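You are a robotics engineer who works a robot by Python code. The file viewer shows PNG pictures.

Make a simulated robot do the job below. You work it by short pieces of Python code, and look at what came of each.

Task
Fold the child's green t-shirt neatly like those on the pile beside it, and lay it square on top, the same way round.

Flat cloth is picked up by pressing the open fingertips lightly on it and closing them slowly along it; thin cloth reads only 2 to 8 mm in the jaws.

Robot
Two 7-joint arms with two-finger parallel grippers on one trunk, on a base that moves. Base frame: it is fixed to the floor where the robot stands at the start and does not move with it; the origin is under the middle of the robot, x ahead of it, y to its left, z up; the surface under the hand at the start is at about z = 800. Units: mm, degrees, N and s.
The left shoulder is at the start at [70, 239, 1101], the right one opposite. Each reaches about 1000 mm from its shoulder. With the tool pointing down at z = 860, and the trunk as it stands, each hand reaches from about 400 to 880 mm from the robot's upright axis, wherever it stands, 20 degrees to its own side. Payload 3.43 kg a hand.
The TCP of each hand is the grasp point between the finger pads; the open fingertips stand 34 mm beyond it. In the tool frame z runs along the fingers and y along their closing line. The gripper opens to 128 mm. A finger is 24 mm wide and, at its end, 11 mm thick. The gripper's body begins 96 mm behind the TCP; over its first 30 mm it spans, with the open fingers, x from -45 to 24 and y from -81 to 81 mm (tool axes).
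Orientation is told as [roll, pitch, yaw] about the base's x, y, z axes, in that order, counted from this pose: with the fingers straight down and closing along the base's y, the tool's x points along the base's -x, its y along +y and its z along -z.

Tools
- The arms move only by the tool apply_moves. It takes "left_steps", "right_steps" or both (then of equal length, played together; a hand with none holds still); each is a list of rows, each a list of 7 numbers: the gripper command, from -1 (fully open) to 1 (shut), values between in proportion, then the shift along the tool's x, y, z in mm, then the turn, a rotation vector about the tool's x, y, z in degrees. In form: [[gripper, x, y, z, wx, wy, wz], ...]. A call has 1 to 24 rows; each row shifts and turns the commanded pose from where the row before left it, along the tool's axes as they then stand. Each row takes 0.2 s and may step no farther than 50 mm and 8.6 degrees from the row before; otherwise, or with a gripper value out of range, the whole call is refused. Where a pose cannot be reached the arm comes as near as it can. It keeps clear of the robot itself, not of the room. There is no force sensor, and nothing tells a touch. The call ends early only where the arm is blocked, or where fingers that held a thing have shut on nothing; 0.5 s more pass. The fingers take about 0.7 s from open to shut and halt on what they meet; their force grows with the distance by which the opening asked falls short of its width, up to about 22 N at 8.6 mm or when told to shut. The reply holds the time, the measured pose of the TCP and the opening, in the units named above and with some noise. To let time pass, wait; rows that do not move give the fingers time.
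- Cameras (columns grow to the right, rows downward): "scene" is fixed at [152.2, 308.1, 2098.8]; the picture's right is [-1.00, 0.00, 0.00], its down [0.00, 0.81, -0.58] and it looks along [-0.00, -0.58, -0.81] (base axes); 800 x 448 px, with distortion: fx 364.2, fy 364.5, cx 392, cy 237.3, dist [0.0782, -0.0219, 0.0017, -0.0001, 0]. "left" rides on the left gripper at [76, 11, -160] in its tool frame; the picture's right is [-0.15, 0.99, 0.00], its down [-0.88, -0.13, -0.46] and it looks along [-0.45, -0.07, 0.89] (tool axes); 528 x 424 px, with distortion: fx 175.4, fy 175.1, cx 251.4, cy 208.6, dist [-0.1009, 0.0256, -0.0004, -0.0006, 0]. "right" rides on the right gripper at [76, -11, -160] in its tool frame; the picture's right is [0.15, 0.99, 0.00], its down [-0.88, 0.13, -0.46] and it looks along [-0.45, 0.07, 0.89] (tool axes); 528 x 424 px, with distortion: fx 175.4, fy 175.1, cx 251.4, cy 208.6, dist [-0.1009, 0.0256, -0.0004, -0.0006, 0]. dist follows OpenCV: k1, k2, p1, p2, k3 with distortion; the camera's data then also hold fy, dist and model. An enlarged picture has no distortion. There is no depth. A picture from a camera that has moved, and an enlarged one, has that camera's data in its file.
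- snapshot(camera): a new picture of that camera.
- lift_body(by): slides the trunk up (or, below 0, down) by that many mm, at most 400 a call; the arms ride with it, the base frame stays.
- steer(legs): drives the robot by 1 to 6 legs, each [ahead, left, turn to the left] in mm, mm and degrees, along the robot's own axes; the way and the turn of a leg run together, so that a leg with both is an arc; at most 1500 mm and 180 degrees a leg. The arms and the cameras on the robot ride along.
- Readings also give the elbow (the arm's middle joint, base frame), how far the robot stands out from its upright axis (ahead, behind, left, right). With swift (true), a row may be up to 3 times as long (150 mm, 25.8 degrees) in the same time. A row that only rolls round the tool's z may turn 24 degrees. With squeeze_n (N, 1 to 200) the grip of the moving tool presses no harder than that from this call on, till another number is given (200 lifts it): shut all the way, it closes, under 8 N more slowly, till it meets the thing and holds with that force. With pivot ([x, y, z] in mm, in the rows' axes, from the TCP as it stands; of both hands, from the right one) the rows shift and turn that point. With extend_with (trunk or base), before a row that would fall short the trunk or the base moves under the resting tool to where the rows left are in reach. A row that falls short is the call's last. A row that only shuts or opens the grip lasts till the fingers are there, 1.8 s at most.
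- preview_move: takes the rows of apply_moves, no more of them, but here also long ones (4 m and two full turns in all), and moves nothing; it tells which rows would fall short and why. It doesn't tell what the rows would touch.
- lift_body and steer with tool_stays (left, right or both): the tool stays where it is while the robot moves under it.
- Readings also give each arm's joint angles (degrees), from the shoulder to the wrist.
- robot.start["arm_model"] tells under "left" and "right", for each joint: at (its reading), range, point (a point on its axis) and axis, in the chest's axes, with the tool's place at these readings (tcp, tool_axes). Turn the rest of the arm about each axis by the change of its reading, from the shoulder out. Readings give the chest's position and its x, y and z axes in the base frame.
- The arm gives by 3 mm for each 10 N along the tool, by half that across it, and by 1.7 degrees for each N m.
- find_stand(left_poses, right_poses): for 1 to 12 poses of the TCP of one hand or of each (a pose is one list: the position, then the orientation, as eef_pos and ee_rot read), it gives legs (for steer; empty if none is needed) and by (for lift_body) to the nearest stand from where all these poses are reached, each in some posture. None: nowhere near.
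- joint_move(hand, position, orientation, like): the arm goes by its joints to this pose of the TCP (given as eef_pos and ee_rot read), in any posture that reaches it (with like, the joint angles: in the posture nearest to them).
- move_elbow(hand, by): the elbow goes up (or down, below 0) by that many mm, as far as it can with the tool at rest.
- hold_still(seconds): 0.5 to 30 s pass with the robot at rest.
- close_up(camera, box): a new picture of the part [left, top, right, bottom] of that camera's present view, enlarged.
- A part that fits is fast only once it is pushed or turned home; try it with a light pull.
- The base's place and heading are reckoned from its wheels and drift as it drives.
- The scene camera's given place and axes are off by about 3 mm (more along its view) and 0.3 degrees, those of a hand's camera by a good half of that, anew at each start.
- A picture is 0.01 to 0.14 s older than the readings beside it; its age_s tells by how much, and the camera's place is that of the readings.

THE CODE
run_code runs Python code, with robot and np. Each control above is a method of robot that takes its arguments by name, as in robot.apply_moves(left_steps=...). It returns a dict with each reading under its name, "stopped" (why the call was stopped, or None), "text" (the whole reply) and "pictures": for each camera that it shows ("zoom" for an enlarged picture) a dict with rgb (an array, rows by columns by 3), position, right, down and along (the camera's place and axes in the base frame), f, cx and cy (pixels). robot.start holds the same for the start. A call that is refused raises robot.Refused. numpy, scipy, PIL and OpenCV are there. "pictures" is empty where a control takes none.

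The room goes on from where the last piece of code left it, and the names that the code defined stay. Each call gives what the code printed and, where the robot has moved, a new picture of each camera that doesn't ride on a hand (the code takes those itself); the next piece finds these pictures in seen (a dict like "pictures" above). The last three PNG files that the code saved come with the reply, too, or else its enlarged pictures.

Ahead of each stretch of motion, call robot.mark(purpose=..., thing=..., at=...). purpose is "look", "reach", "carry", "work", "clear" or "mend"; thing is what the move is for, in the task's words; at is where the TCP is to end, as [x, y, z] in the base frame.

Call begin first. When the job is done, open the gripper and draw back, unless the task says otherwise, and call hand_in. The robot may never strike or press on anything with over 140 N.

Request:
begin()

```text
The code runs in /workdir/runs/start0.
time_s: 0.0
left_eef_pos: [552.3, 76.5, 1072.9]
left_ee_rot: [0.1, 0.1, 0.1]
left_gripper_width: 128.1
left_joint angles: [113.6, 25.3, -89.8, 100.0, -67.2, 96.2, -104.0]
left_elbow: [438.0, 393.0, 1262.0]
right_eef_pos: [434.4, -290.4, 1066.8]
right_ee_rot: [-0.1, 0.2, 0.0]
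right_gripper_width: 128.1
right_joint angles: [126.0, 58.0, -98.3, 125.4, -61.6, 97.4, -112.1]
right_elbow: [279.0, -586.0, 1247.0]
trunk travel left (down, up): [-581.0, 359.0]
robot x, y, heading: [-1.5, -1.4, -0.1]
stands out: [600.0, 300.0, 460.0, 660.0]
chest position: [4.1, -1.0, 1100.8]
chest axes: [[1.0, 0.0, -0.0038], [0.0, 1.0, 0.0009], [0.0038, -0.0009, 1.0]]
at 0 s; pictures: scene
```

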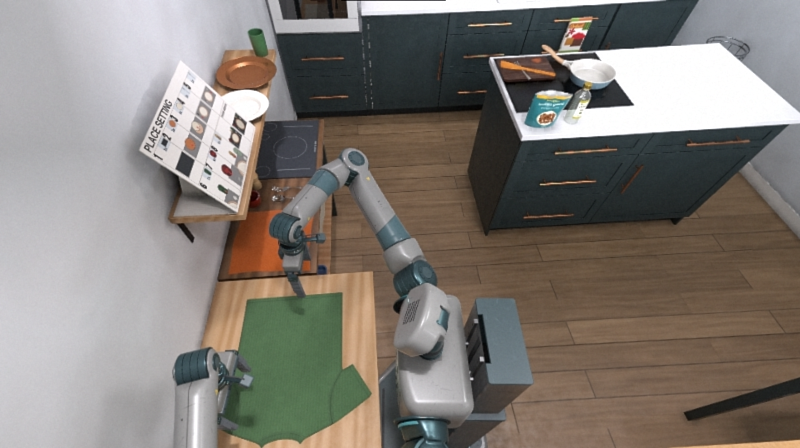

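```python
from PIL import Image
print(robot.start.keys())
print(robot.start["arm_model"])
for c in ["left","right","scene"]:
    r=robot.snapshot(camera=c)
    p=r["pictures"][c]
    print(c,{k:v for k,v in p.items() if k!="rgb"})
    im=Image.fromarray(p["rgb"]); im=im.resize((im.width*2,im.height*2),Image.LANCZOS); im.save(f"{c}.png")
print(r["text"])
```

```text
dict_keys(['stopped', 'text', 'time_s', 'left_eef_pos', 'left_ee_rot', 'left_gripper_width', 'left_joint angles', 'left_elbow', 'right_eef_pos', 'right_ee_rot', 'right_gripper_width', 'right_joint angles', 'right_elbow', 'trunk travel left (down, up)', 'robot x, y, heading', 'stands out', 'chest position', 'chest axes', 'pictures', 'arm_model'])
{'left': {'at': [113.6, 25.35, -89.81, 99.96, -67.24, 96.24, -104.02], 'range': [[-66.0, 170.0], [-23.0, 147.0], [-147.0, 147.0], [2.0, 144.0], [-164.0, 164.0], [-115.0, 115.0], [-172.0, 172.0]], 'point': [[65.9, 164.3, 0.5], [65.9, 240.5, 0.4], [172.1, 295.5, 47.2], [432.8, 394.5, 162.3], [487.6, 299.3, 187.0], [542.8, 78.7, 212.4], [543.1, 78.6, 157.4]], 'axis': [[0.0, -1.0, 0.0009], [-0.4038, 0.0009, 0.9148], [-0.8268, -0.4284, -0.3646], [0.4051, -0.0038, -0.9143], [-0.2414, 0.9641, -0.111], [0.9699, 0.2435, 0.0056], [-0.006, 0.0008, 1.0]], 'slides': [False, False, False, False, False, False, False], 'tcp': [544.2, 78.5, -23.6], 'tool_axes': [[-1.0, -0.0012, -0.006], [-0.0012, 1.0, -0.0008], [0.006, -0.0008, -1.0]]}, 'right': {'at': [126.01, 58.0, -98.26, 125.42, -61.63, 97.37, -112.12], 'range': [[-66.0, 170.0], [-23.0, 147.0], [-147.0, 147.0], [2.0, 144.0], [-164.0, 164.0], [-115.0, 115.0], [-172.0, 172.0]], 'point': [[65.8, -162.3, 0.8], [65.8, -238.4, 0.8], [120.8, -347.4, 41.2], [273.8, -584.5, 147.7], [339.8, -498.1, 177.0], [425.2, -287.8, 206.1], [425.5, -287.9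, 151.1]], 'axis': [[0.0, -1.0, 0.0009], [0.591, -0.0008, -0.8067], [0.4275, -0.8478, 0.314], [-0.4865, 0.077, 0.8703], [0.3732, 0.919, 0.1274], [-0.9262, 0.3769, -0.0052], [0.0045, -0.0028, -1.0]], 'slides': [False, False, False, False, False, False, False], 'tcp': [426.3, -288.4, -29.9], 'tool_axes': [[-1.0, 0.0004, -0.0045], [0.0004, 1.0, -0.0028], [0.0045, -0.0028, -1.0]]}}
left {'position': array([ 476.8,   87.5, 1232.1]), 'right': array([1.460e-01, 9.893e-01, 7.000e-04]), 'down': array([ 0.8812, -0.1303,  0.4544]), 'along': array([ 0.4497, -0.0656, -0.8908]), 'f': 175.4, 'cx': 251.4, 'cy': 208.6, 'fy': 175.1, 'dist': array([-0.1009,  0.0256, -0.0004, -0.0006,  0.    ]), 'model': 'radial', 'age_s': 0.104}
right {'position': array([ 358.9, -302.1, 1226.7]), 'right': array([-1.453e-01,  9.894e-01, -6.000e-04]), 'down': array([0.882 , 0.1297, 0.4532]), 'along': array([ 0.4484,  0.0653, -0.8915]), 'f': 175.4, 'cx': 251.4, 'cy': 208.6, 'fy': 175.1, 'dist': array([-0.1009,  0.0256, -0.0004, -0.0006,  0.    ]), 'model': 'radial', 'age_s': 0.132}
scene {'position': array([ 152.2,  308.1, 2098.8]), 'right': array([-1.    ,  0.0014,  0.    ]), 'down': array([ 0.0011,  0.8147, -0.5799]), 'along': array([-8.000e-04, -5.799e-01, -8.147e-01]), 'f': 364.2, 'cx': 392.0, 'cy': 237.3, 'fy': 364.5, 'dist': array([ 0.0782, -0.0219,  0.0017, -0.0001,  0.    ]), 'model': 'radial', 'age_s': 0.115}
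taken
at 0 s; pictures: left.png, right.png, scene.png
```

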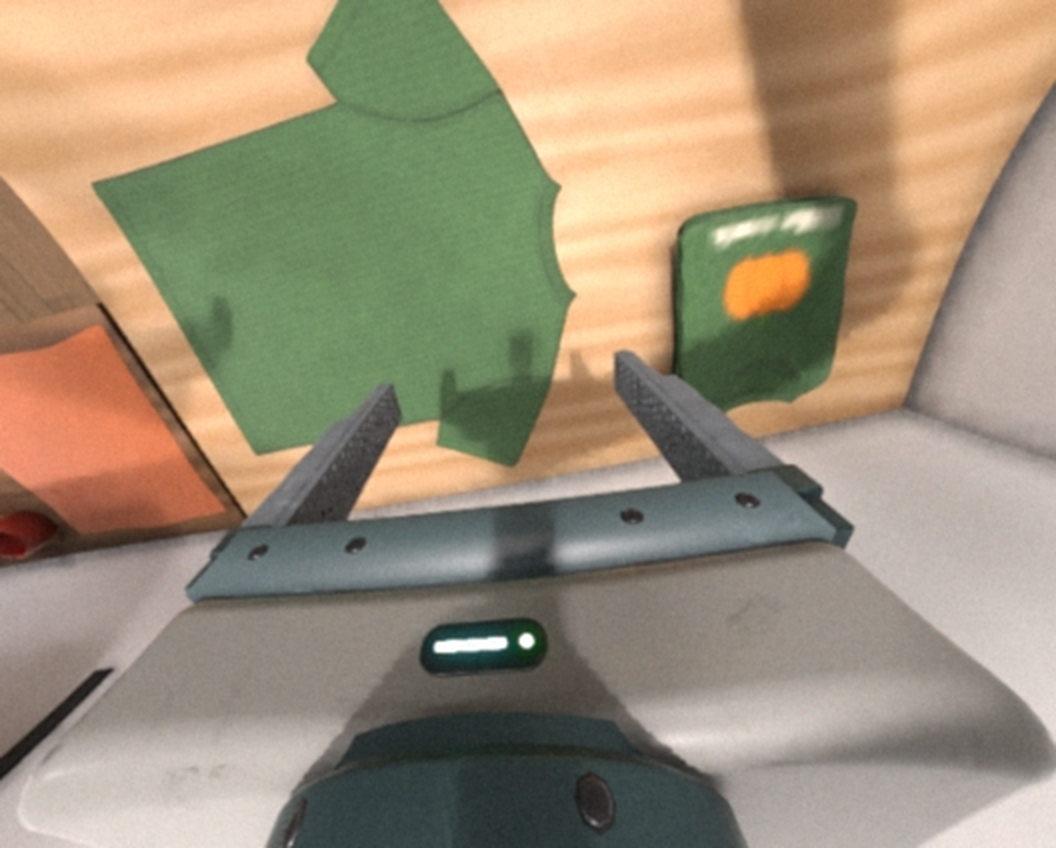

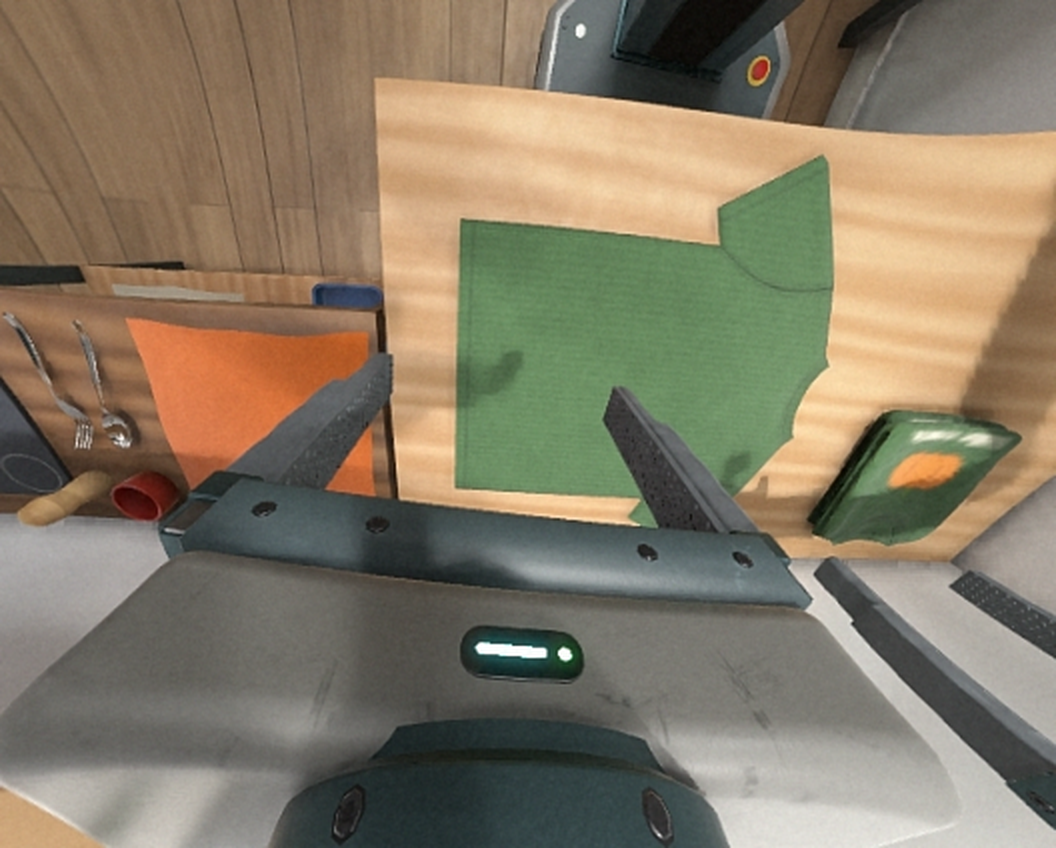

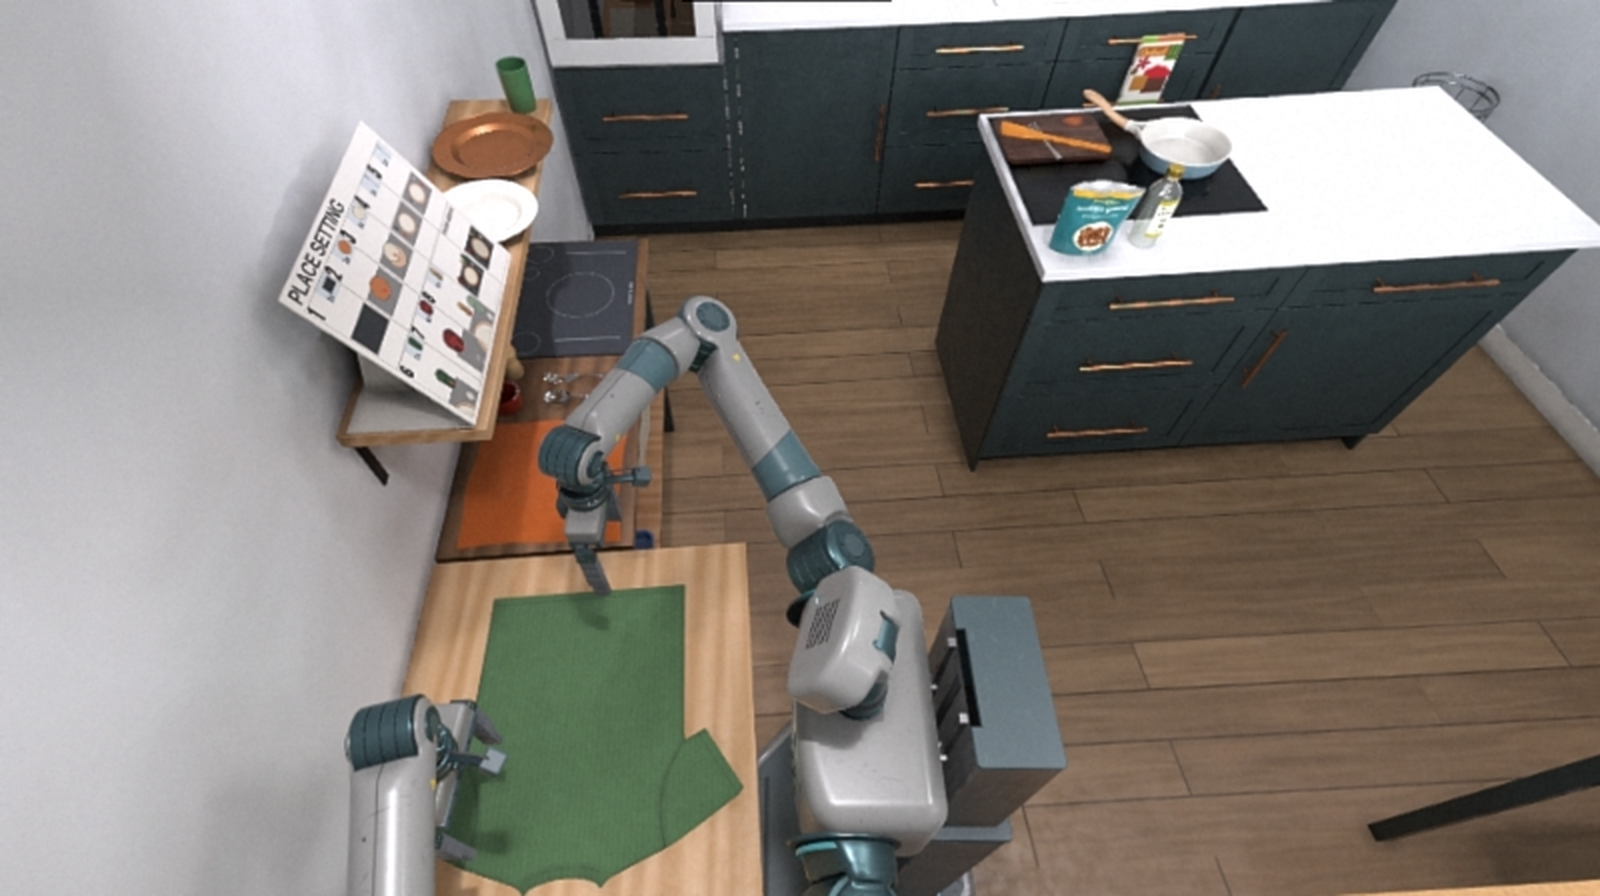

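```python
import cv2
def proj(p,P):
    P=np.asarray(P,float)
    d=P-p["position"]
    x=d@p["right"]; y=d@p["down"]; z=d@p["along"]
    z=np.where(z<1,np.nan,z)
    a=x/z;b=y/z
    if p.get("dist") is not None:
        k1,k2,p1,p2,k3=p["dist"]
        r2=a*a+b*b
        s=1+k1*r2+k2*r2*r2+k3*r2**3
        a,b=a*s+2*p1*a*b+p2*(r2+2*a*a), b*s+p1*(r2+2*b*b)+2*p2*a*b
    return np.stack([p["cx"]+p["f"]*a,p["cy"]+p.get("fy",p["f"])*b],-1)
def ray(p,u,v):
    a=(u-p["cx"])/p["f"]; b=(v-p["cy"])/p.get("fy",p["f"])
    if p.get("dist") is not None:
        K=np.array([[p["f"],0,p["cx"]],[0,p.get("fy",p["f"]),p["cy"]],[0,0,1]])
        a,b=cv2.undistortPointsIter(np.array([[[u,v]]],float),K,np.array(p["dist"]),None,None,(3,100,1e-9))[0,0]
    d=a*p["right"]+b*p["down"]+p["along"]
    return d/np.linalg.norm(d)
def hit(p,u,v,z=800):
    d=ray(p,u,v); t=(z-p["position"][2])/d[2]
    return p["position"]+t*d
def ortho(p,z=800,xr=(150,850),yr=(-450,650),s=1.3,grid=50):
    # picture: up = +x, left = +y
    xs=np.arange(xr[1],xr[0],-1/s); ys=np.arange(yr[1],yr[0],-1/s)
    Y,X=np.meshgrid(ys,xs)
    uv=proj(p,np.stack([X,Y,np.full_like(X,z)],-1)).astype(np.float32)
    uv=np.nan_to_num(uv,nan=-10)
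    im=cv2.remap(np.ascontiguousarray(p["rgb"]),uv[...,0],uv[...,1],cv2.INTER_CUBIC)
    if grid:
        ov=im.copy()
        for x in range(int(np.ceil(xr[0]/grid))*grid,xr[1]+1,grid):
            r=int(round((xr[1]-x)*s)); cv2.line(ov,(0,r),(im.shape[1],r),(255,255,255),1)
        for y in range(int(np.ceil(yr[0]/grid))*grid,yr[1]+1,grid):
            c=int(round((yr[1]-y)*s)); cv2.line(ov,(c,0),(c,im.shape[0]),(255,255,255),1)
        im=cv2.addWeighted(ov,0.3,im,0.7,0)
        for x in range(int(np.ceil(xr[0]/grid))*grid,xr[1]+1,grid):
            r=int(round((xr[1]-x)*s)); cv2.putText(im,str(x),(2,r-2),0,0.4,(0,0,255),1)
        for y in range(int(np.ceil(yr[0]/grid))*grid,yr[1]+1,grid):
            c=int(round((yr[1]-y)*s)); cv2.putText(im,str(y),(c+2,12),0,0.4,(0,0,255),1)
    return im
def save(im,n): Image.fromarray(im).save(n)
P0={c:robot.snapshot(camera=c)["pictures"][c] for c in ["left","right","scene"]}
for c in P0: save(ortho(P0[c]),f"o_{c}.png")
```

```text
at 0 s; pictures: o_left.png, o_right.png, o_scene.png
```

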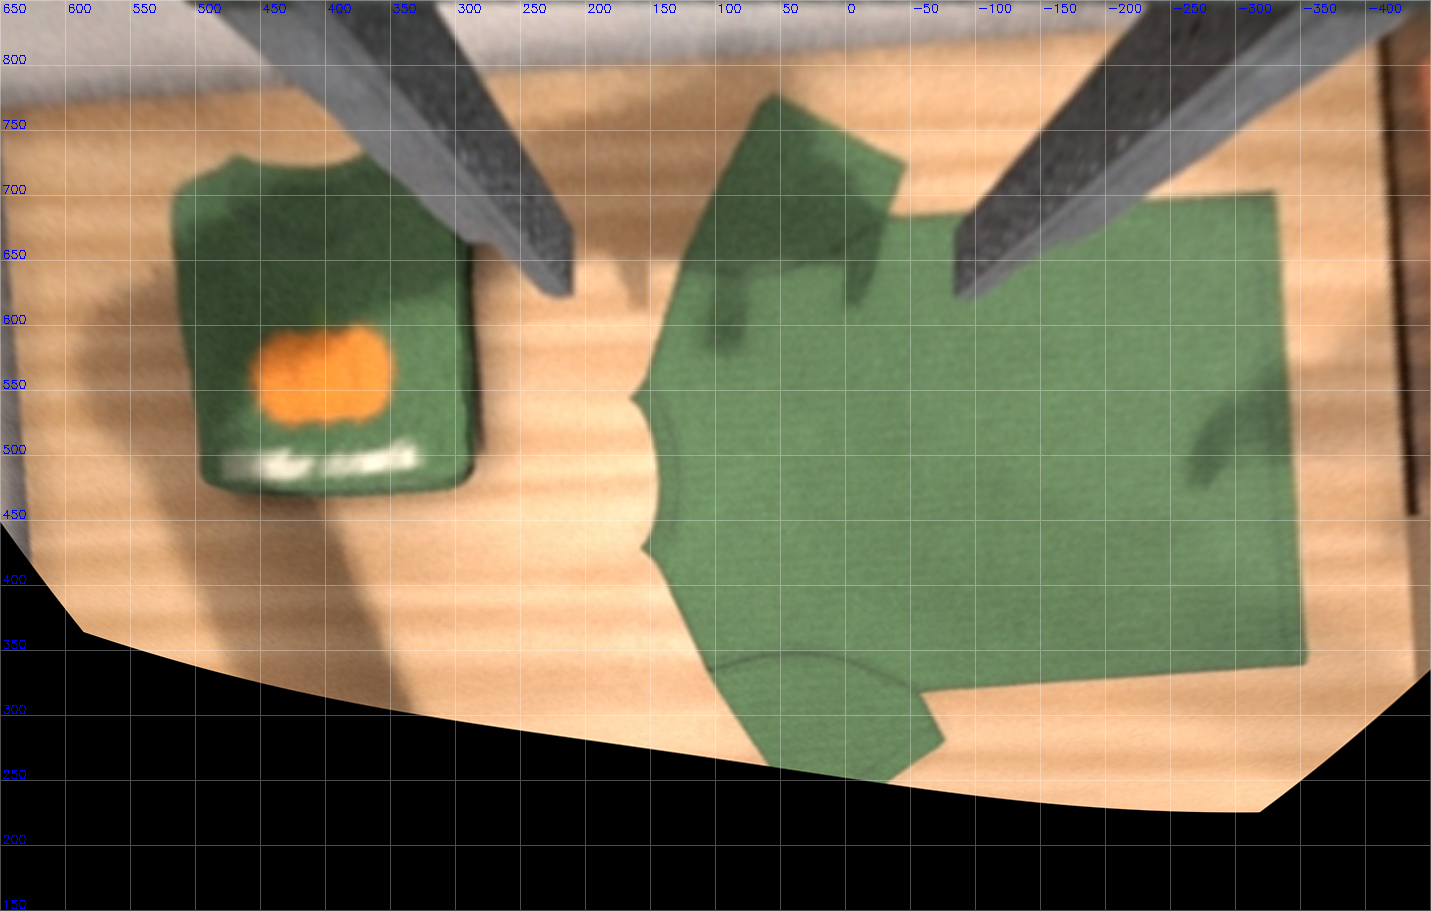

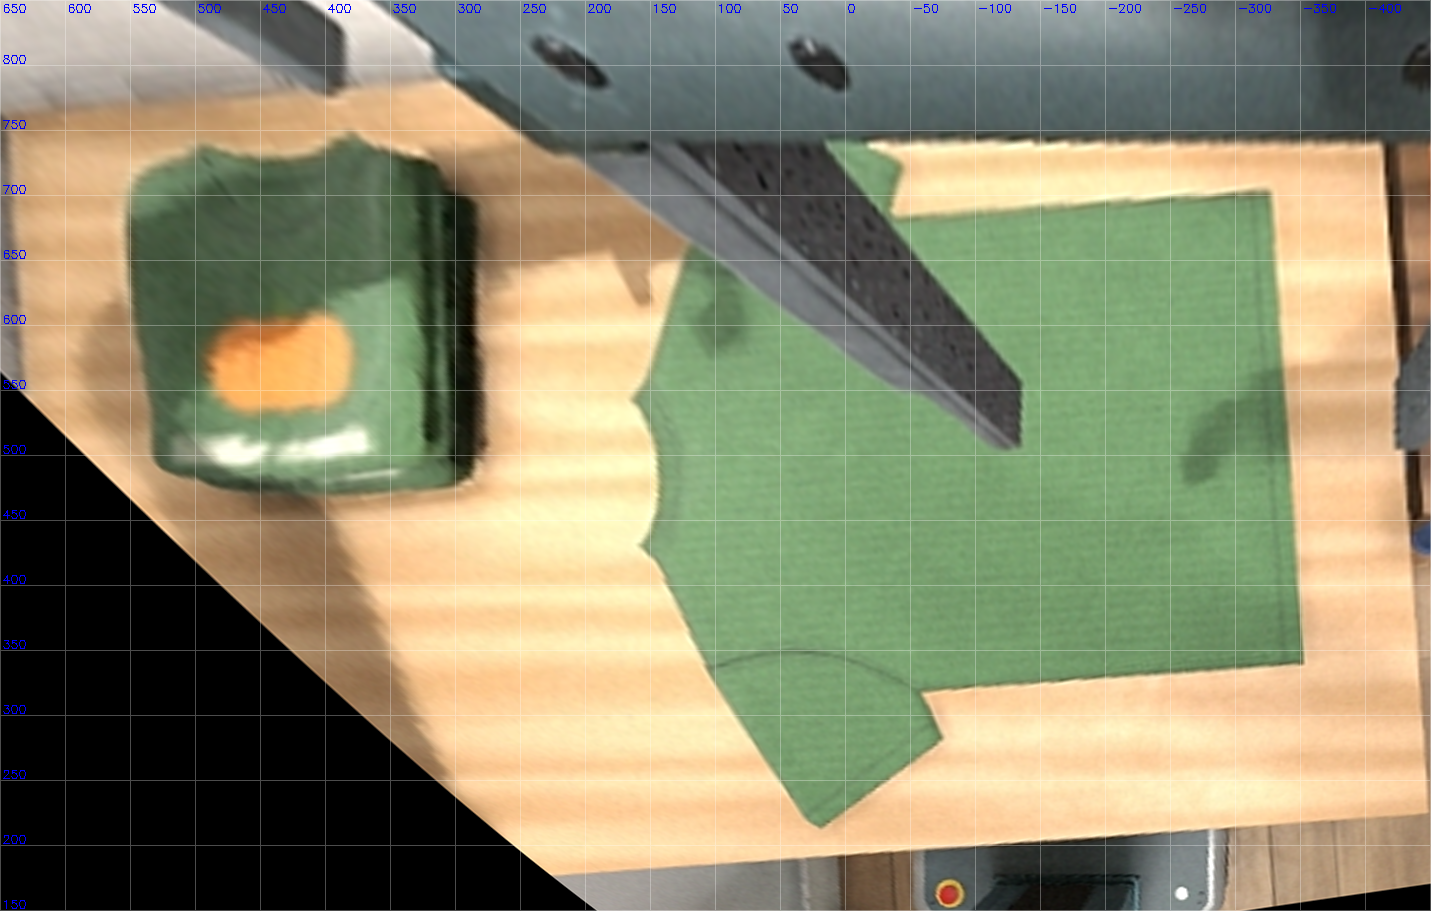

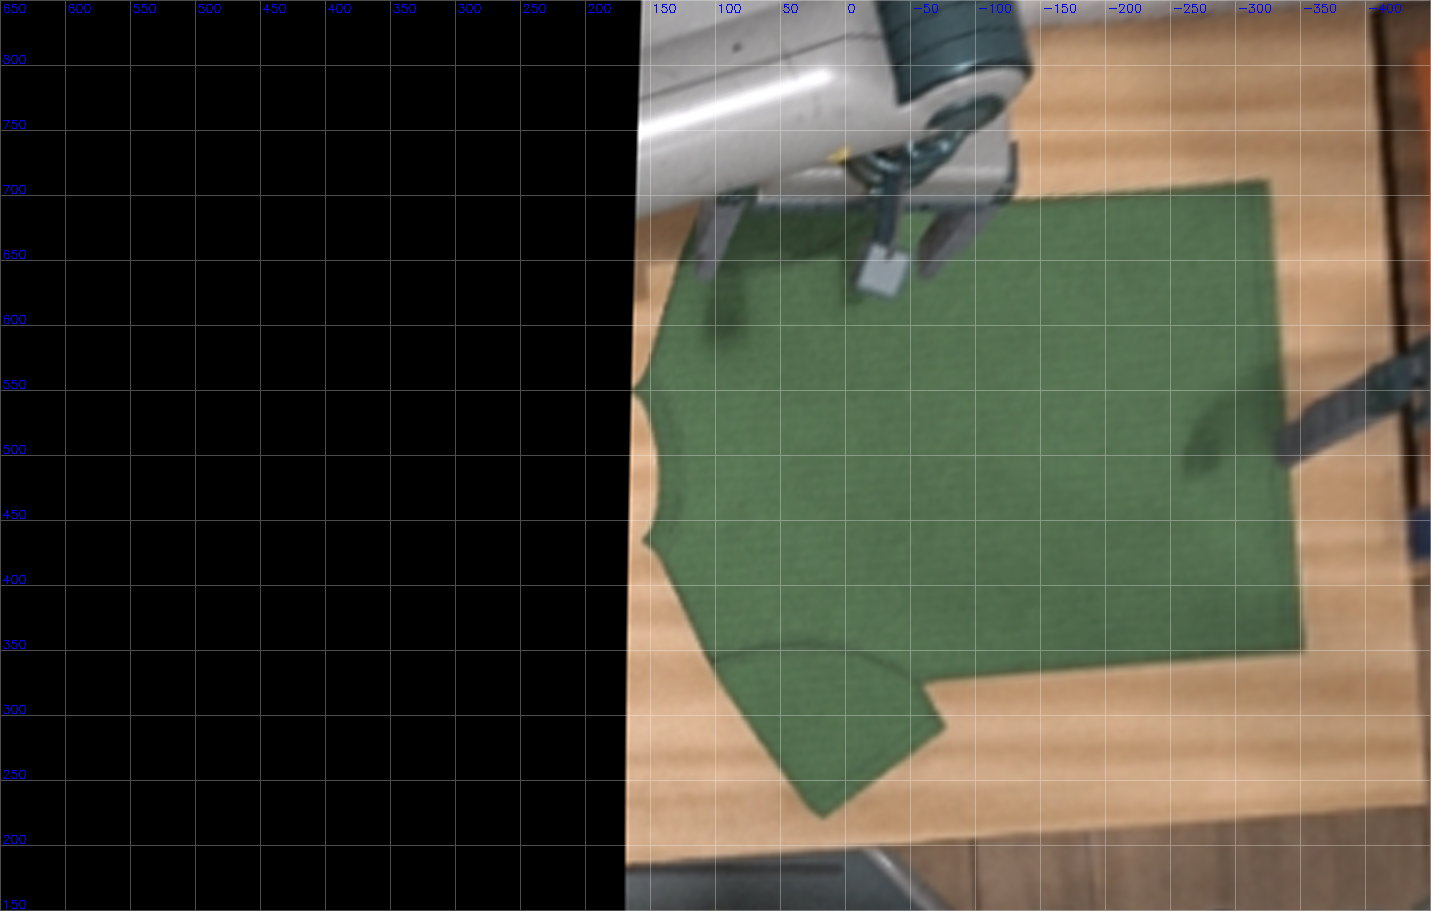

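```python
r=robot.close_up(camera="left",box=[320,80,450,220]); ZL=r["pictures"]["zoom"]; save(ZL["rgb"],"zl.png"); print({k:v for k,v in ZL.items() if k!="rgb"},ZL["rgb"].shape)
r=robot.close_up(camera="right",box=[395,190,520,290]); ZR=r["pictures"]["zoom"]; save(ZR["rgb"],"zr.png"); print({k:v for k,v in ZR.items() if k!="rgb"},ZR["rgb"].shape)
r=robot.close_up(camera="right",box=[200,50,440,280]); ZS=r["pictures"]["zoom"]; save(ZS["rgb"],"zs.png")
```

```text
{'position': array([ 476.8,   87.5, 1232.1]), 'right': array([1.460e-01, 9.893e-01, 7.000e-04]), 'down': array([ 0.8812, -0.1303,  0.4544]), 'along': array([ 0.4497, -0.0656, -0.8908]), 'f': 479.6, 'cx': -133.0, 'cy': 390.1, 'age_s': 0.104} (425, 528, 3)
{'position': array([ 358.9, -302.1, 1226.7]), 'right': array([-1.453e-01,  9.894e-01, -6.000e-04]), 'down': array([0.882 , 0.1297, 0.4532]), 'along': array([ 0.4484,  0.0653, -0.8915]), 'f': 662.5, 'cx': -579.8, 'cy': 79.5, 'age_s': 0.132} (425, 528, 3)
at 0 s; pictures: zl.png, zr.png, zs.png
```

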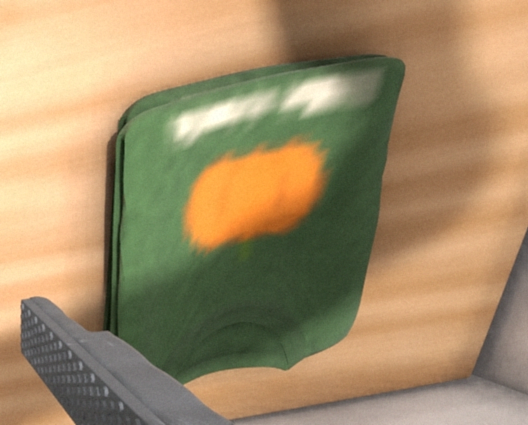

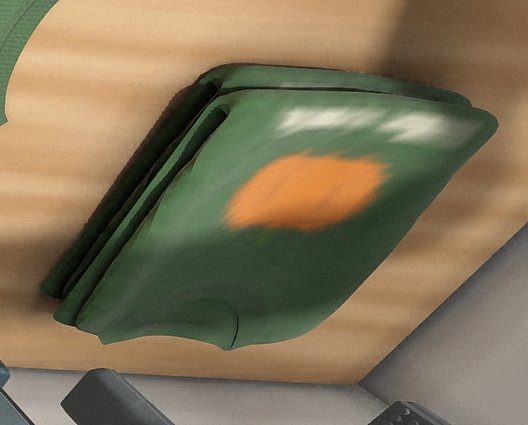

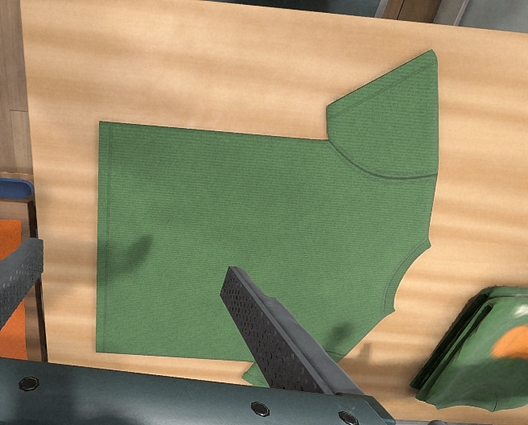

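```python
def zoom(cam,P,half=22):
    p=robot.snapshot(camera=cam)["pictures"][cam]
    u,v=proj(p,P); H,W=p["rgb"].shape[:2]
    hw=half*W/H
    u=min(max(u,hw),W-hw); v=min(max(v,half),H-half)
    return robot.close_up(camera=cam,box=[int(u-hw),int(v-half),int(u+hw),int(v+half)])["pictures"]["zoom"]
def tile(ims,n):
    while len(ims)%n: ims=ims+[np.zeros_like(ims[0])]
    h=min(i.shape[0] for i in ims); w=min(i.shape[1] for i in ims)
    return np.vstack([np.hstack([i[:h,:w] for i in ims[k:k+n]]) for k in range(0,len(ims),n)])
Z={}
for nm,P in dict(hn=(340,-352,800),hf=(703,-329,800),neck=(486,160,800)).items():
    for c in ["left","right"]:
        Z[nm,c]=zoom(c,P,36)
save(tile([Z[n,c]["rgb"] for c in ["left","right"] for n in ["hn","hf","neck"]],3),"t1.png")
a=zoom("right",(490,300,815),30); b=zoom("right",(690,300,815),30); c_=zoom("left",(490,330,815),36); d=zoom("left",(700,430,830),36)
save(tile([a["rgb"],b["rgb"],c_["rgb"],d["rgb"]],2),"t2.png")
save(np.hstack([ortho(ZL,832,(430,770),(240,560),2.2,20),ortho(ZR,832,(430,770),(240,560),2.2,20)]),"t3.png")
```

```text
at 0 s; pictures: t1.png, t2.png, t3.png
```

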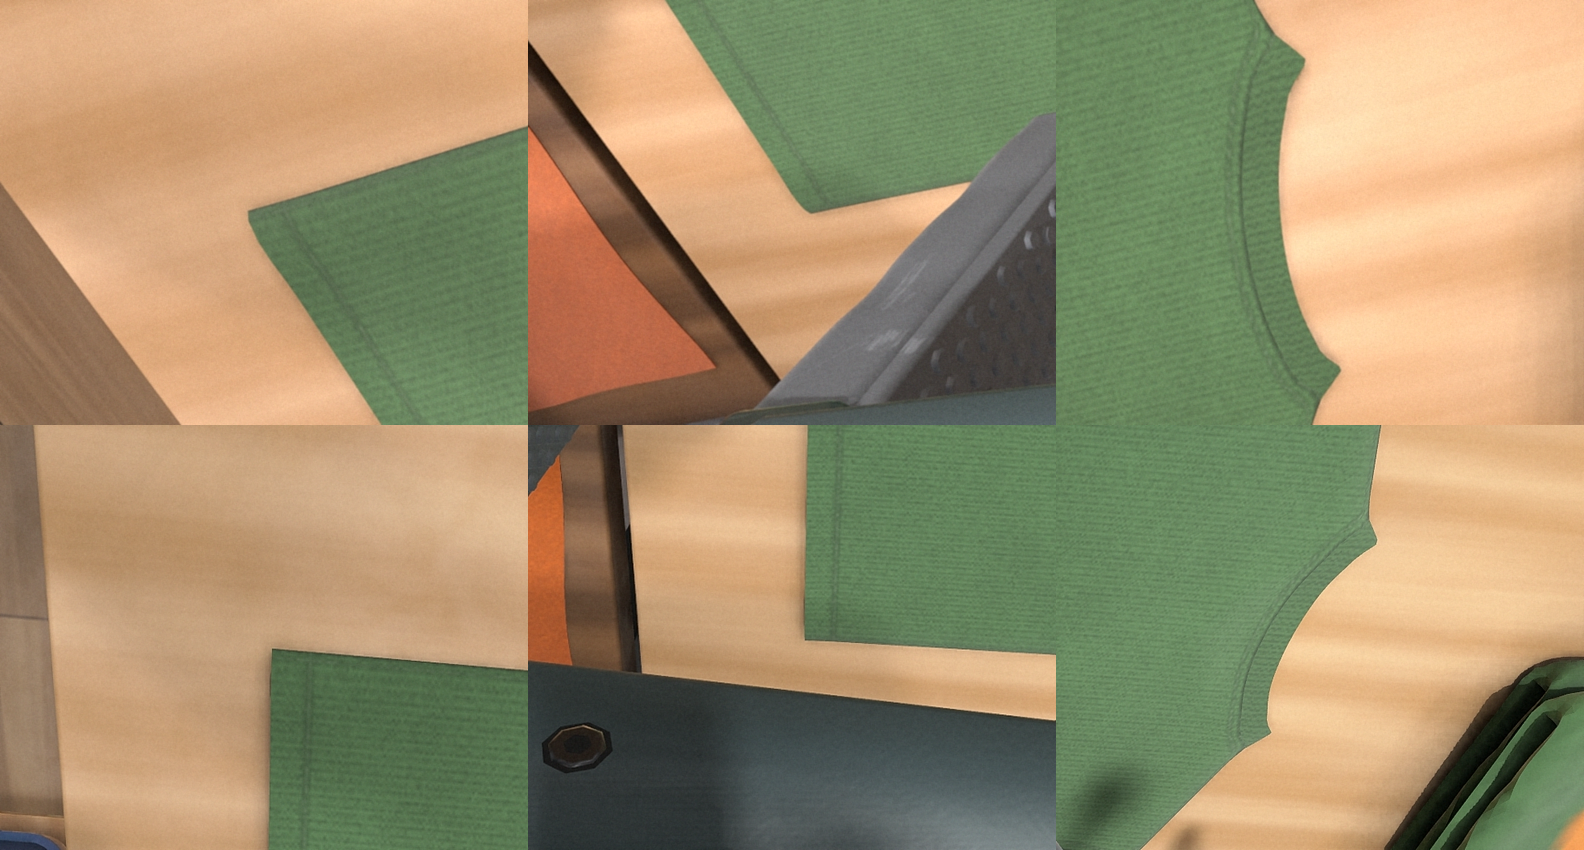

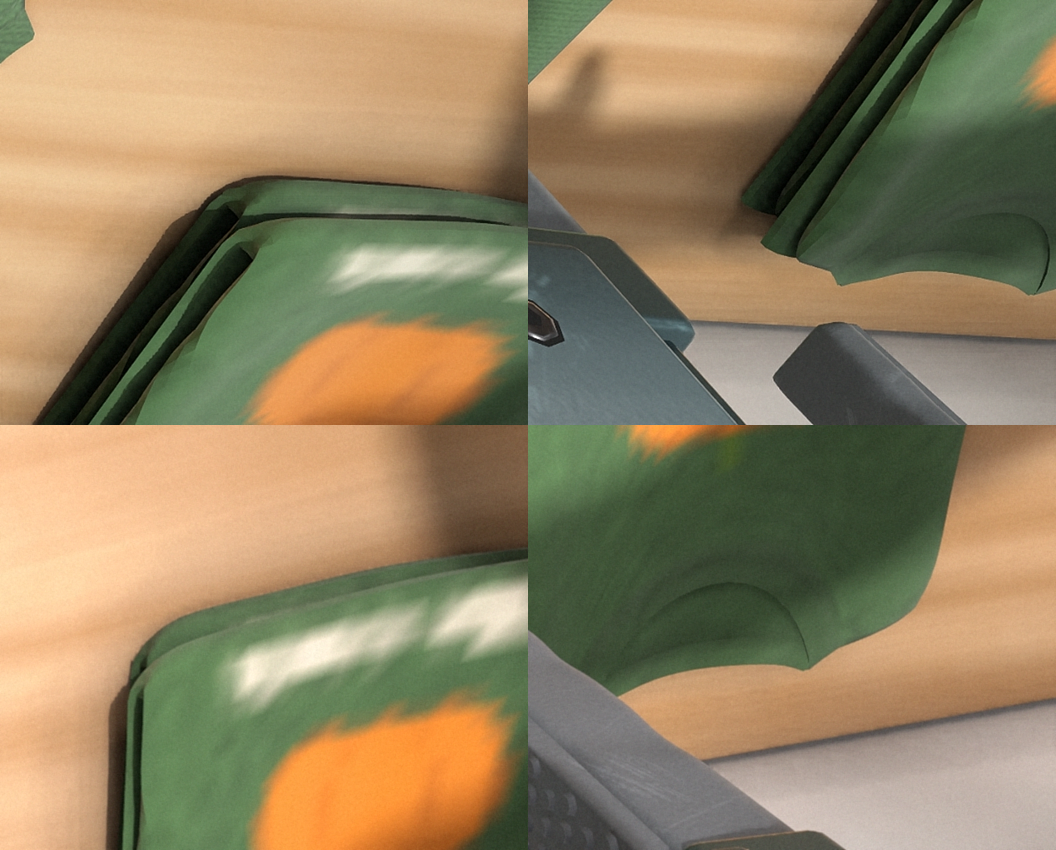

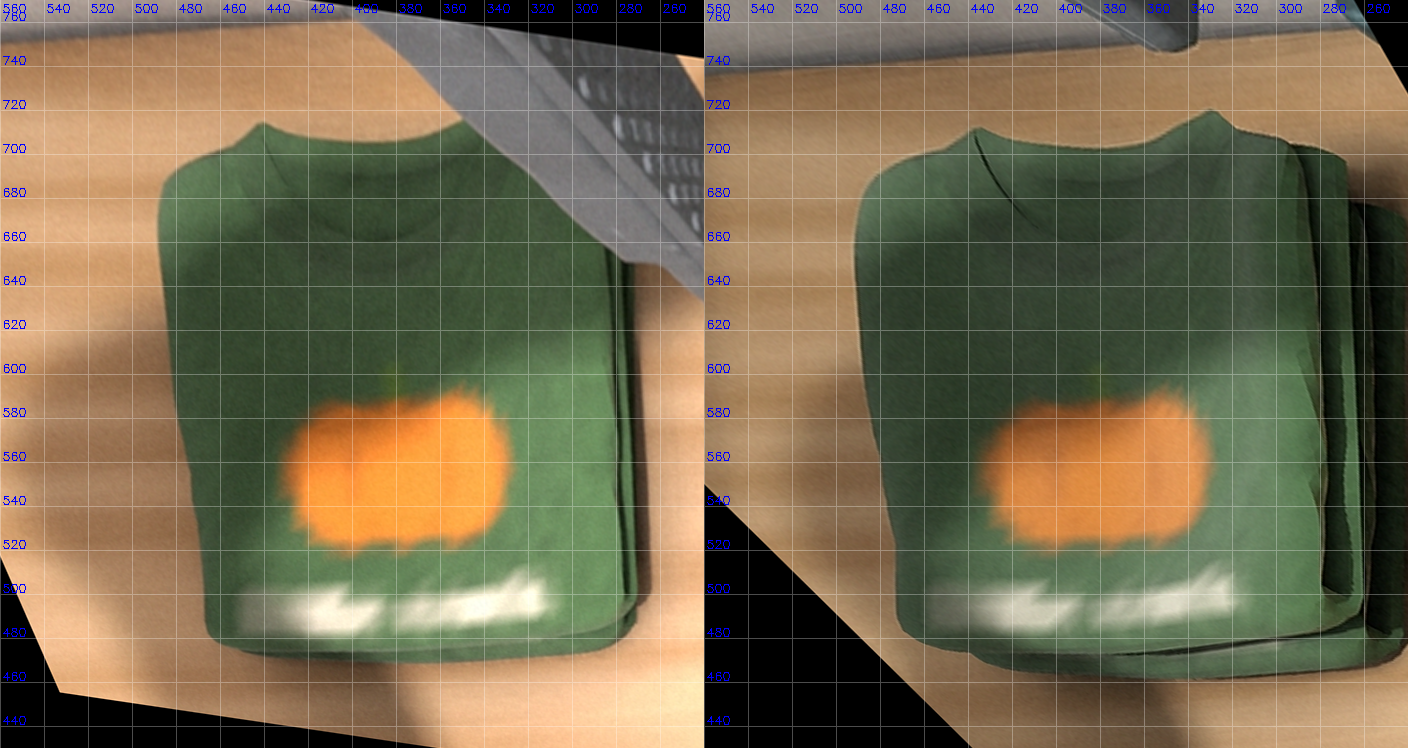

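```python
def tri(obs):
    A=np.zeros((3,3));b=np.zeros(3)
    for p,u,v in obs:
        d=ray(p,u,v);M=np.eye(3)-np.outer(d,d);A+=M;b+=M@p["position"]
    X=np.linalg.solve(A,b)
    return X,[round(float(np.linalg.norm(np.cross(X-p["position"],ray(p,u,v)))),2) for p,u,v in obs]
print(tri([(Z["hn","left"],249,211),(Z["hn","right"],272,649-425)]))
print(tri([(Z["hf","left"],811-528,213),(Z["hf","right"],805-528,640-425)]))
print(tri([(Z["neck","left"],1305-1056,61),(Z["neck","right"],1377-1056,541-425)]))
print(tri([(Z["neck","left"],1341-1056,370),(Z["neck","right"],1271-1056,733-425)]))
print("pile collar",tri([(ZL,289,370),(ZR,228,351)]))
print("pile stem",tri([(ZL,244,252),(ZR,263,238)]))
for nm,(u,v) in dict(tipN=(432,50),cuffN=(328,106),pitN=(329,140),shN=(438,174),hemN=(100,121),hemF=(96,352)).items(): print(nm,hit(ZS,u,v,802).round(1))
L=P0["left"]
for nm,(u,v) in dict(tipF=(514/2,466/2),cuffF=(437/2,443/2),pitF=(439/2,420/2)).items(): print(nm,hit(L,u,v,802).round(1))
# shelf
S=P0["scene"]
for z in (1000,1100,1200,1300): print(z,hit(S,340/2,438/2,z).round(),hit(S,490/2,430/2,z).round(),hit(S,280/2,298/2,z+250).round())
from scipy.spatial.transform import Rotation as Ro
R0=np.diag([-1.,1,-1])
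def Rof(rpy): return Ro.from_euler("xyz",rpy,degrees=True).as_matrix()@R0
def rpyof(R): return Ro.from_matrix(R@R0.T).as_euler("xyz",degrees=True)
AM=robot.start["arm_model"]
def fk(h,q):
    m=AM[h];R=np.eye(3);t=np.zeros(3);pts=[]
    for i in range(7):
        p=np.array(m["point"][i]);a=np.array(m["axis"][i]);a/=np.linalg.norm(a)
        pts.append(R@p+t)
        Ri=Ro.from_rotvec(a*np.radians(q[i]-m["at"][i])).as_matrix()
        t=R@(p-Ri@p)+t;R=R@Ri
    return R@np.array(m["tcp"])+t,R@np.array(m["tool_axes"]).T,np.array(pts)
print(fk("left",AM["left"]["at"])[:2])
print(robot.preview_move(left_steps=[[-1,200,0,200,0,0,0]])["text"])
save(ortho(P0["right"],802,(100,500),(-400,300),2,50),"a.png")
```

```text
(array([ 339.80585738, -351.42019164,  800.6293092 ]), [0.64, 0.64])
(array([ 704.50065772, -325.3680649 ,  802.32831588]), [0.31, 0.31])
(array([430.0983778 , 159.09646428, 800.65484315]), [0.02, 0.02])
(array([544.87731224, 167.51008172, 800.34998179]), [0.61, 0.61])
pile collar (array([718.18609181, 449.4821878 , 825.95317416]), [0.35, 0.35])
pile stem (array([598.7053411 , 382.0473432 , 830.91881163]), [0.18, 0.18])
tipN [215.   19.5 802. ]
cuffN [283.7 -74.4 802. ]
pitN [318.6 -56.8 802. ]
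shN [335.8 106.6 802. ]
hemN [ 340.3 -350.3  802. ]
hemF [ 703.2 -324.7  802. ]
tipF [777.   60.4 802. ]
cuffF [721.3 -43.7 802. ]
pitF [685.3 -32.3 802. ]
1000 [ 982. -560. 1000.] [ 713. -580. 1000.] [ 989. -659. 1250.]
1100 [ 907. -481. 1100.] [ 662. -499. 1100.] [ 890. -545. 1350.]
1200 [ 831. -402. 1200.] [ 611. -418. 1200.] [ 792. -431. 1450.]
1300 [ 756. -323. 1300.] [ 560. -337. 1300.] [ 693. -317. 1550.]
(array([544.2,  78.5, -23.6]), array([[-1.0e+00, -1.2e-03,  6.0e-03],
       [-1.2e-03,  1.0e+00, -8.0e-04],
       [-6.0e-03, -8.0e-04, -1.0e+00]]))
every row is in reach
at 0 s; pictures: scene, a.png
```

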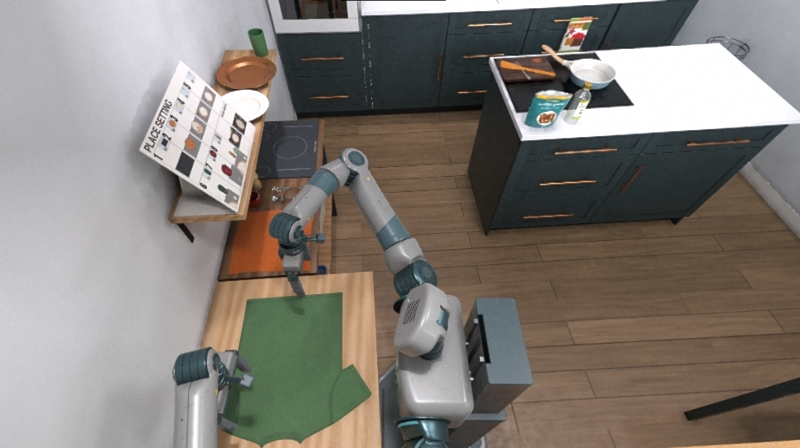

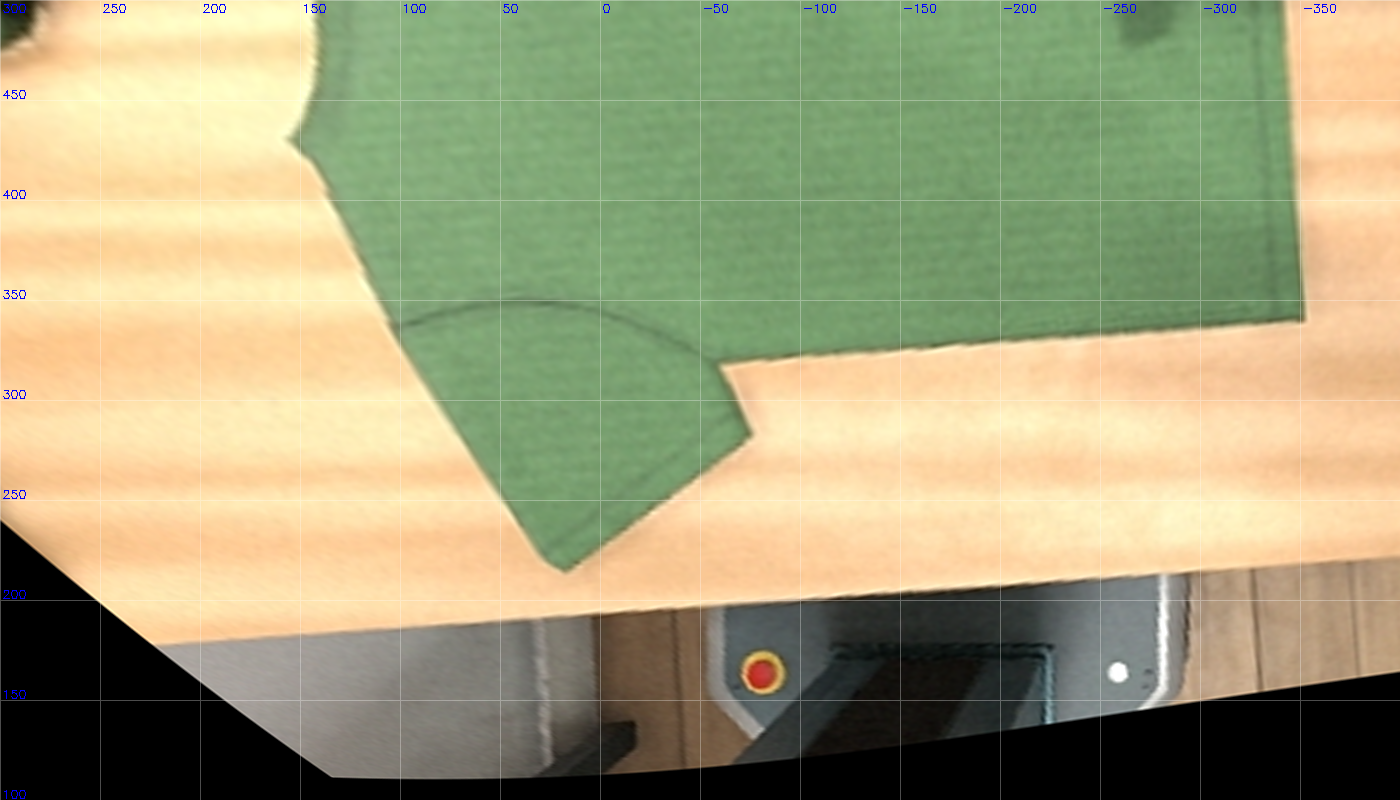

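```python
TH=np.radians(4.0); HC=np.array([522.,-338.,0])
EA=np.array([np.cos(TH),np.sin(TH),0]); EB=np.array([-np.sin(TH),np.cos(TH),0]); EZ=np.array([0,0,1.])
def W(a,b,z): return HC+a*EA+b*EB+z*EZ
def AB(P): d=np.asarray(P,float)-HC; return np.array([d@EA,d@EB,d[2]])
def Rt(tilt=0,yaw=0,roll=0):
    # tilt>0: fingers point to +a (body toward robot); roll>0: fingers point to +b ; yaw about the tool's own vertical first
    return (Ro.from_euler("z",4.0,degrees=True)*Ro.from_euler("x",roll,degrees=True)*Ro.from_euler("y",-tilt,degrees=True)*Ro.from_euler("z",yaw,degrees=True)).as_matrix()@R0
def G(w): return float(np.clip(1-w/64.,-1,1))
TIP=34.
def tcp(tip,R): return np.asarray(tip,float)-TIP*R[:,2]
ST={}; CMD={}
def upd(r):
    global LAST
    LAST=r
    for h in ("left","right"): ST[h]=(np.array(r[h+"_eef_pos"],float),Rof(r[h+"_ee_rot"]),r[h+"_gripper_width"])
def sync():
    for h in ST: CMD[h]=(ST[h][0].copy(),ST[h][1].copy(),CMD[h][2] if h in CMD else 128)
upd(robot.start); sync()
def rows(h,poses,start=None):
    p,R=(start or CMD[h])[:2]; out=[]
    for q,Q,w in poses:
        d=R.T@(q-p); rv=Ro.from_matrix(R.T@Q).as_rotvec(degrees=True)
        out.append([G(w)]+[float(x) for x in d]+[float(x) for x in rv]); p,R=q,Q
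    return out
def report():
    for h in ("left","right"):
        p,R,w=ST[h]; c=CMD[h]
        print(h,"tip(a,b,z)",AB(p+TIP*R[:,2]).round(1),"err",(p-c[0]).round(1),"rot err",Ro.from_matrix(R@c[1].T).as_rotvec(degrees=True).round(1),"w",w,"elbow",LAST[h+"_elbow"],"q",LAST[h+"_joint angles"])
    print("t",LAST["time_s"],"chest",LAST["chest position"],"base",LAST["robot x, y, heading"],"stopped",LAST["stopped"])
def go(L=None,Rr=None,**kw):
    a={}
    if L: a["left_steps"]=rows("left",L)
    if Rr: a["right_steps"]=rows("right",Rr)
    r=robot.apply_moves(**a,**kw); upd(r)
    if L: CMD["left"]=L[-1]
    if Rr: CMD["right"]=Rr[-1]
    if r["stopped"]: print("STOPPED",r["text"])
    report(); return r
def prev(L=None,Rr=None):
    a={}
    if L: a["left_steps"]=rows("left",L)
    if Rr: a["right_steps"]=rows("right",Rr)
    return robot.preview_move(**a)["text"]
def slerp(A,B,t): return A@Ro.from_rotvec(t*Ro.from_matrix(A.T@B).as_rotvec()).as_matrix()
def bez(pts,t):
    pts=[np.asarray(p,float) for p in pts]
    while len(pts)>1: pts=[(1-t)*a+t*b for a,b in zip(pts,pts[1:])]
    return pts[0]
def ease(t): return 0.35*t+0.65*(3*t*t-2*t**3)
def path(s,e,n,via=(),wt=(0,1),rt=(0,1)):
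    ts=np.linspace(0,1,200); C=np.array([bez([s[0],*via,e[0]],t) for t in ts]); Ls=np.r_[0,np.cumsum(np.linalg.norm(np.diff(C,axis=0),axis=1))]
    out=[]
    for i in range(1,n+1):
        f=ease(i/n); t=np.interp(f*Ls[-1],Ls,ts) if Ls[-1]>1e-6 else f
        fw=np.clip((i/n-wt[0])/(wt[1]-wt[0]),0,1); fr=np.clip((f-rt[0])/(rt[1]-rt[0]),0,1)
        out.append((bez([s[0],*via,e[0]],t),slerp(s[1],e[1],fr),s[2]+(e[2]-s[2])*fw))
    return out
def pose(a,b,z,w,tilt=0,yaw=0,roll=0):
    R=Rt(tilt,yaw,roll); return (tcp(W(a,b,z),R),R,w)
def mx(h,P):
    r=np.array(rows(h,P)); return np.linalg.norm(r[:,1:4],axis=1).max().round(1),np.linalg.norm(r[:,4:],axis=1).max().round(1)
print(prev([pose(252,364,840,45,8),pose(252,364,800,45,8),pose(100,364,950,0,25),pose(-40,364,815,0,50)],[pose(168,35,840,45,0),pose(168,35,800,45,0),pose(100,35,860,0,25),pose(45,35,815,0,50)]))
p,R,_=ST["right"]
a=zoom("right",p+R@np.array([0,66,28]),24); b=zoom("right",p+R@np.array([0,-66,28]),24)
p,R,_=ST["left"]
c=zoom("right",p+R@np.array([0,-68,10]),30); d=zoom("scene",p+R@np.array([0,0,-120]),65)
save(tile([a["rgb"],b["rgb"],c["rgb"],d["rgb"][:425,130:658] if d["rgb"].shape[1]>600 else d["rgb"]],2),"t1.png"); print(d["rgb"].shape)
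```

```text
every row is in reach
(448, 800, 3)
at 0 s; pictures: scene, t1.png
```

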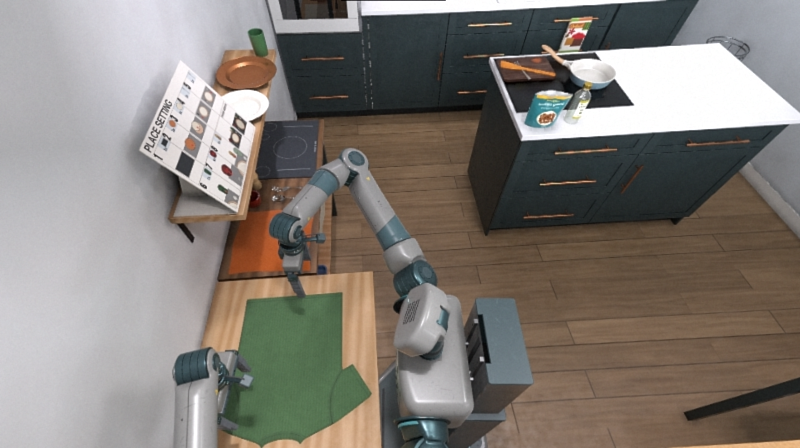

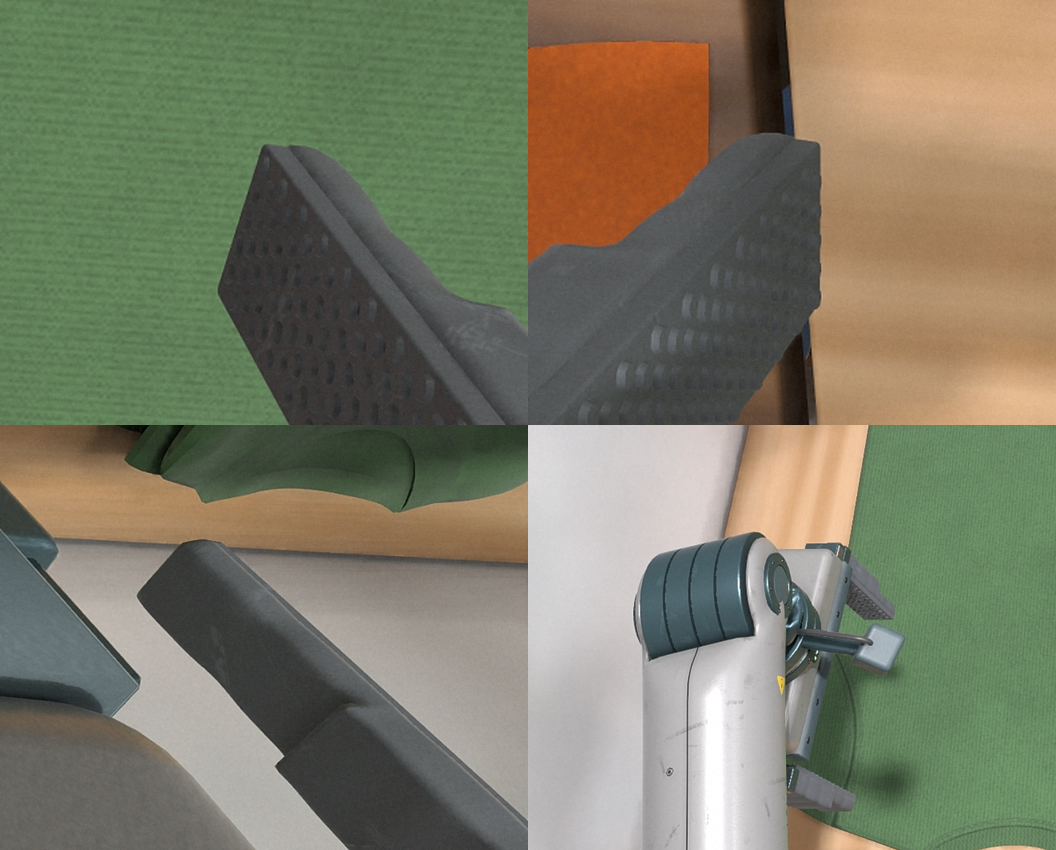

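```python
eL=pose(252,364,830,44,8); eR=pose(167,35,830,44,0)
robot.mark(purpose="reach",thing="green t-shirt: far sleeve and far hem corner",at=[float(x) for x in eL[0]])
L=path(CMD["left"],eL,12,via=[eL[0]+np.array([-40,0,70])],rt=(0,0.8),wt=(0.1,0.8))
Rr=path(CMD["right"],eR,12,via=[eR[0]+np.array([-110,0,50])],rt=(0,0.8),wt=(0.1,0.8))
print(mx("left",L),mx("right",Rr))
go(L,Rr)
def snap(c): return robot.snapshot(camera=c)["pictures"][c]
def tipof(h): p,R,_=ST[h]; return p+TIP*R[:,2]
P1={c:snap(c) for c in ("left","right")}
Z1={c:zoom(c,tipof(c)-[0,0,15],60) for c in ("left","right")}
save(tile([P1["left"]["rgb"],P1["right"]["rgb"],Z1["left"]["rgb"],Z1["right"]["rgb"]],2),"t1.png")
```

```text
(np.float64(31.4), np.float64(1.2)) (np.float64(35.7), np.float64(0.5))
left tip(a,b,z) [251.5 364.  830.8] err [-0.6  0.   0.8] rot err [-0.1 -0.1  0.1] w 43.7 elbow [494.0, 304.0, 1132.0] q [95.0, 13.0, -99.0, 70.6, -90.1, 80.1, -118.1]
right tip(a,b,z) [166.2  35.7 830.8] err [-0.9  0.5  0.8] rot err [ 0.1  0.  -0.1] w 44.5 elbow [413.0, -493.0, 1152.0] q [100.0, 40.3, -106.2, 84.8, -81.6, 81.0, -141.1]
t 4.0 chest [5.5, -1.0, 1099.9] base [-1.5, -1.4, -0.1] stopped None
at 4 s; pictures: scene, t1.png
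```

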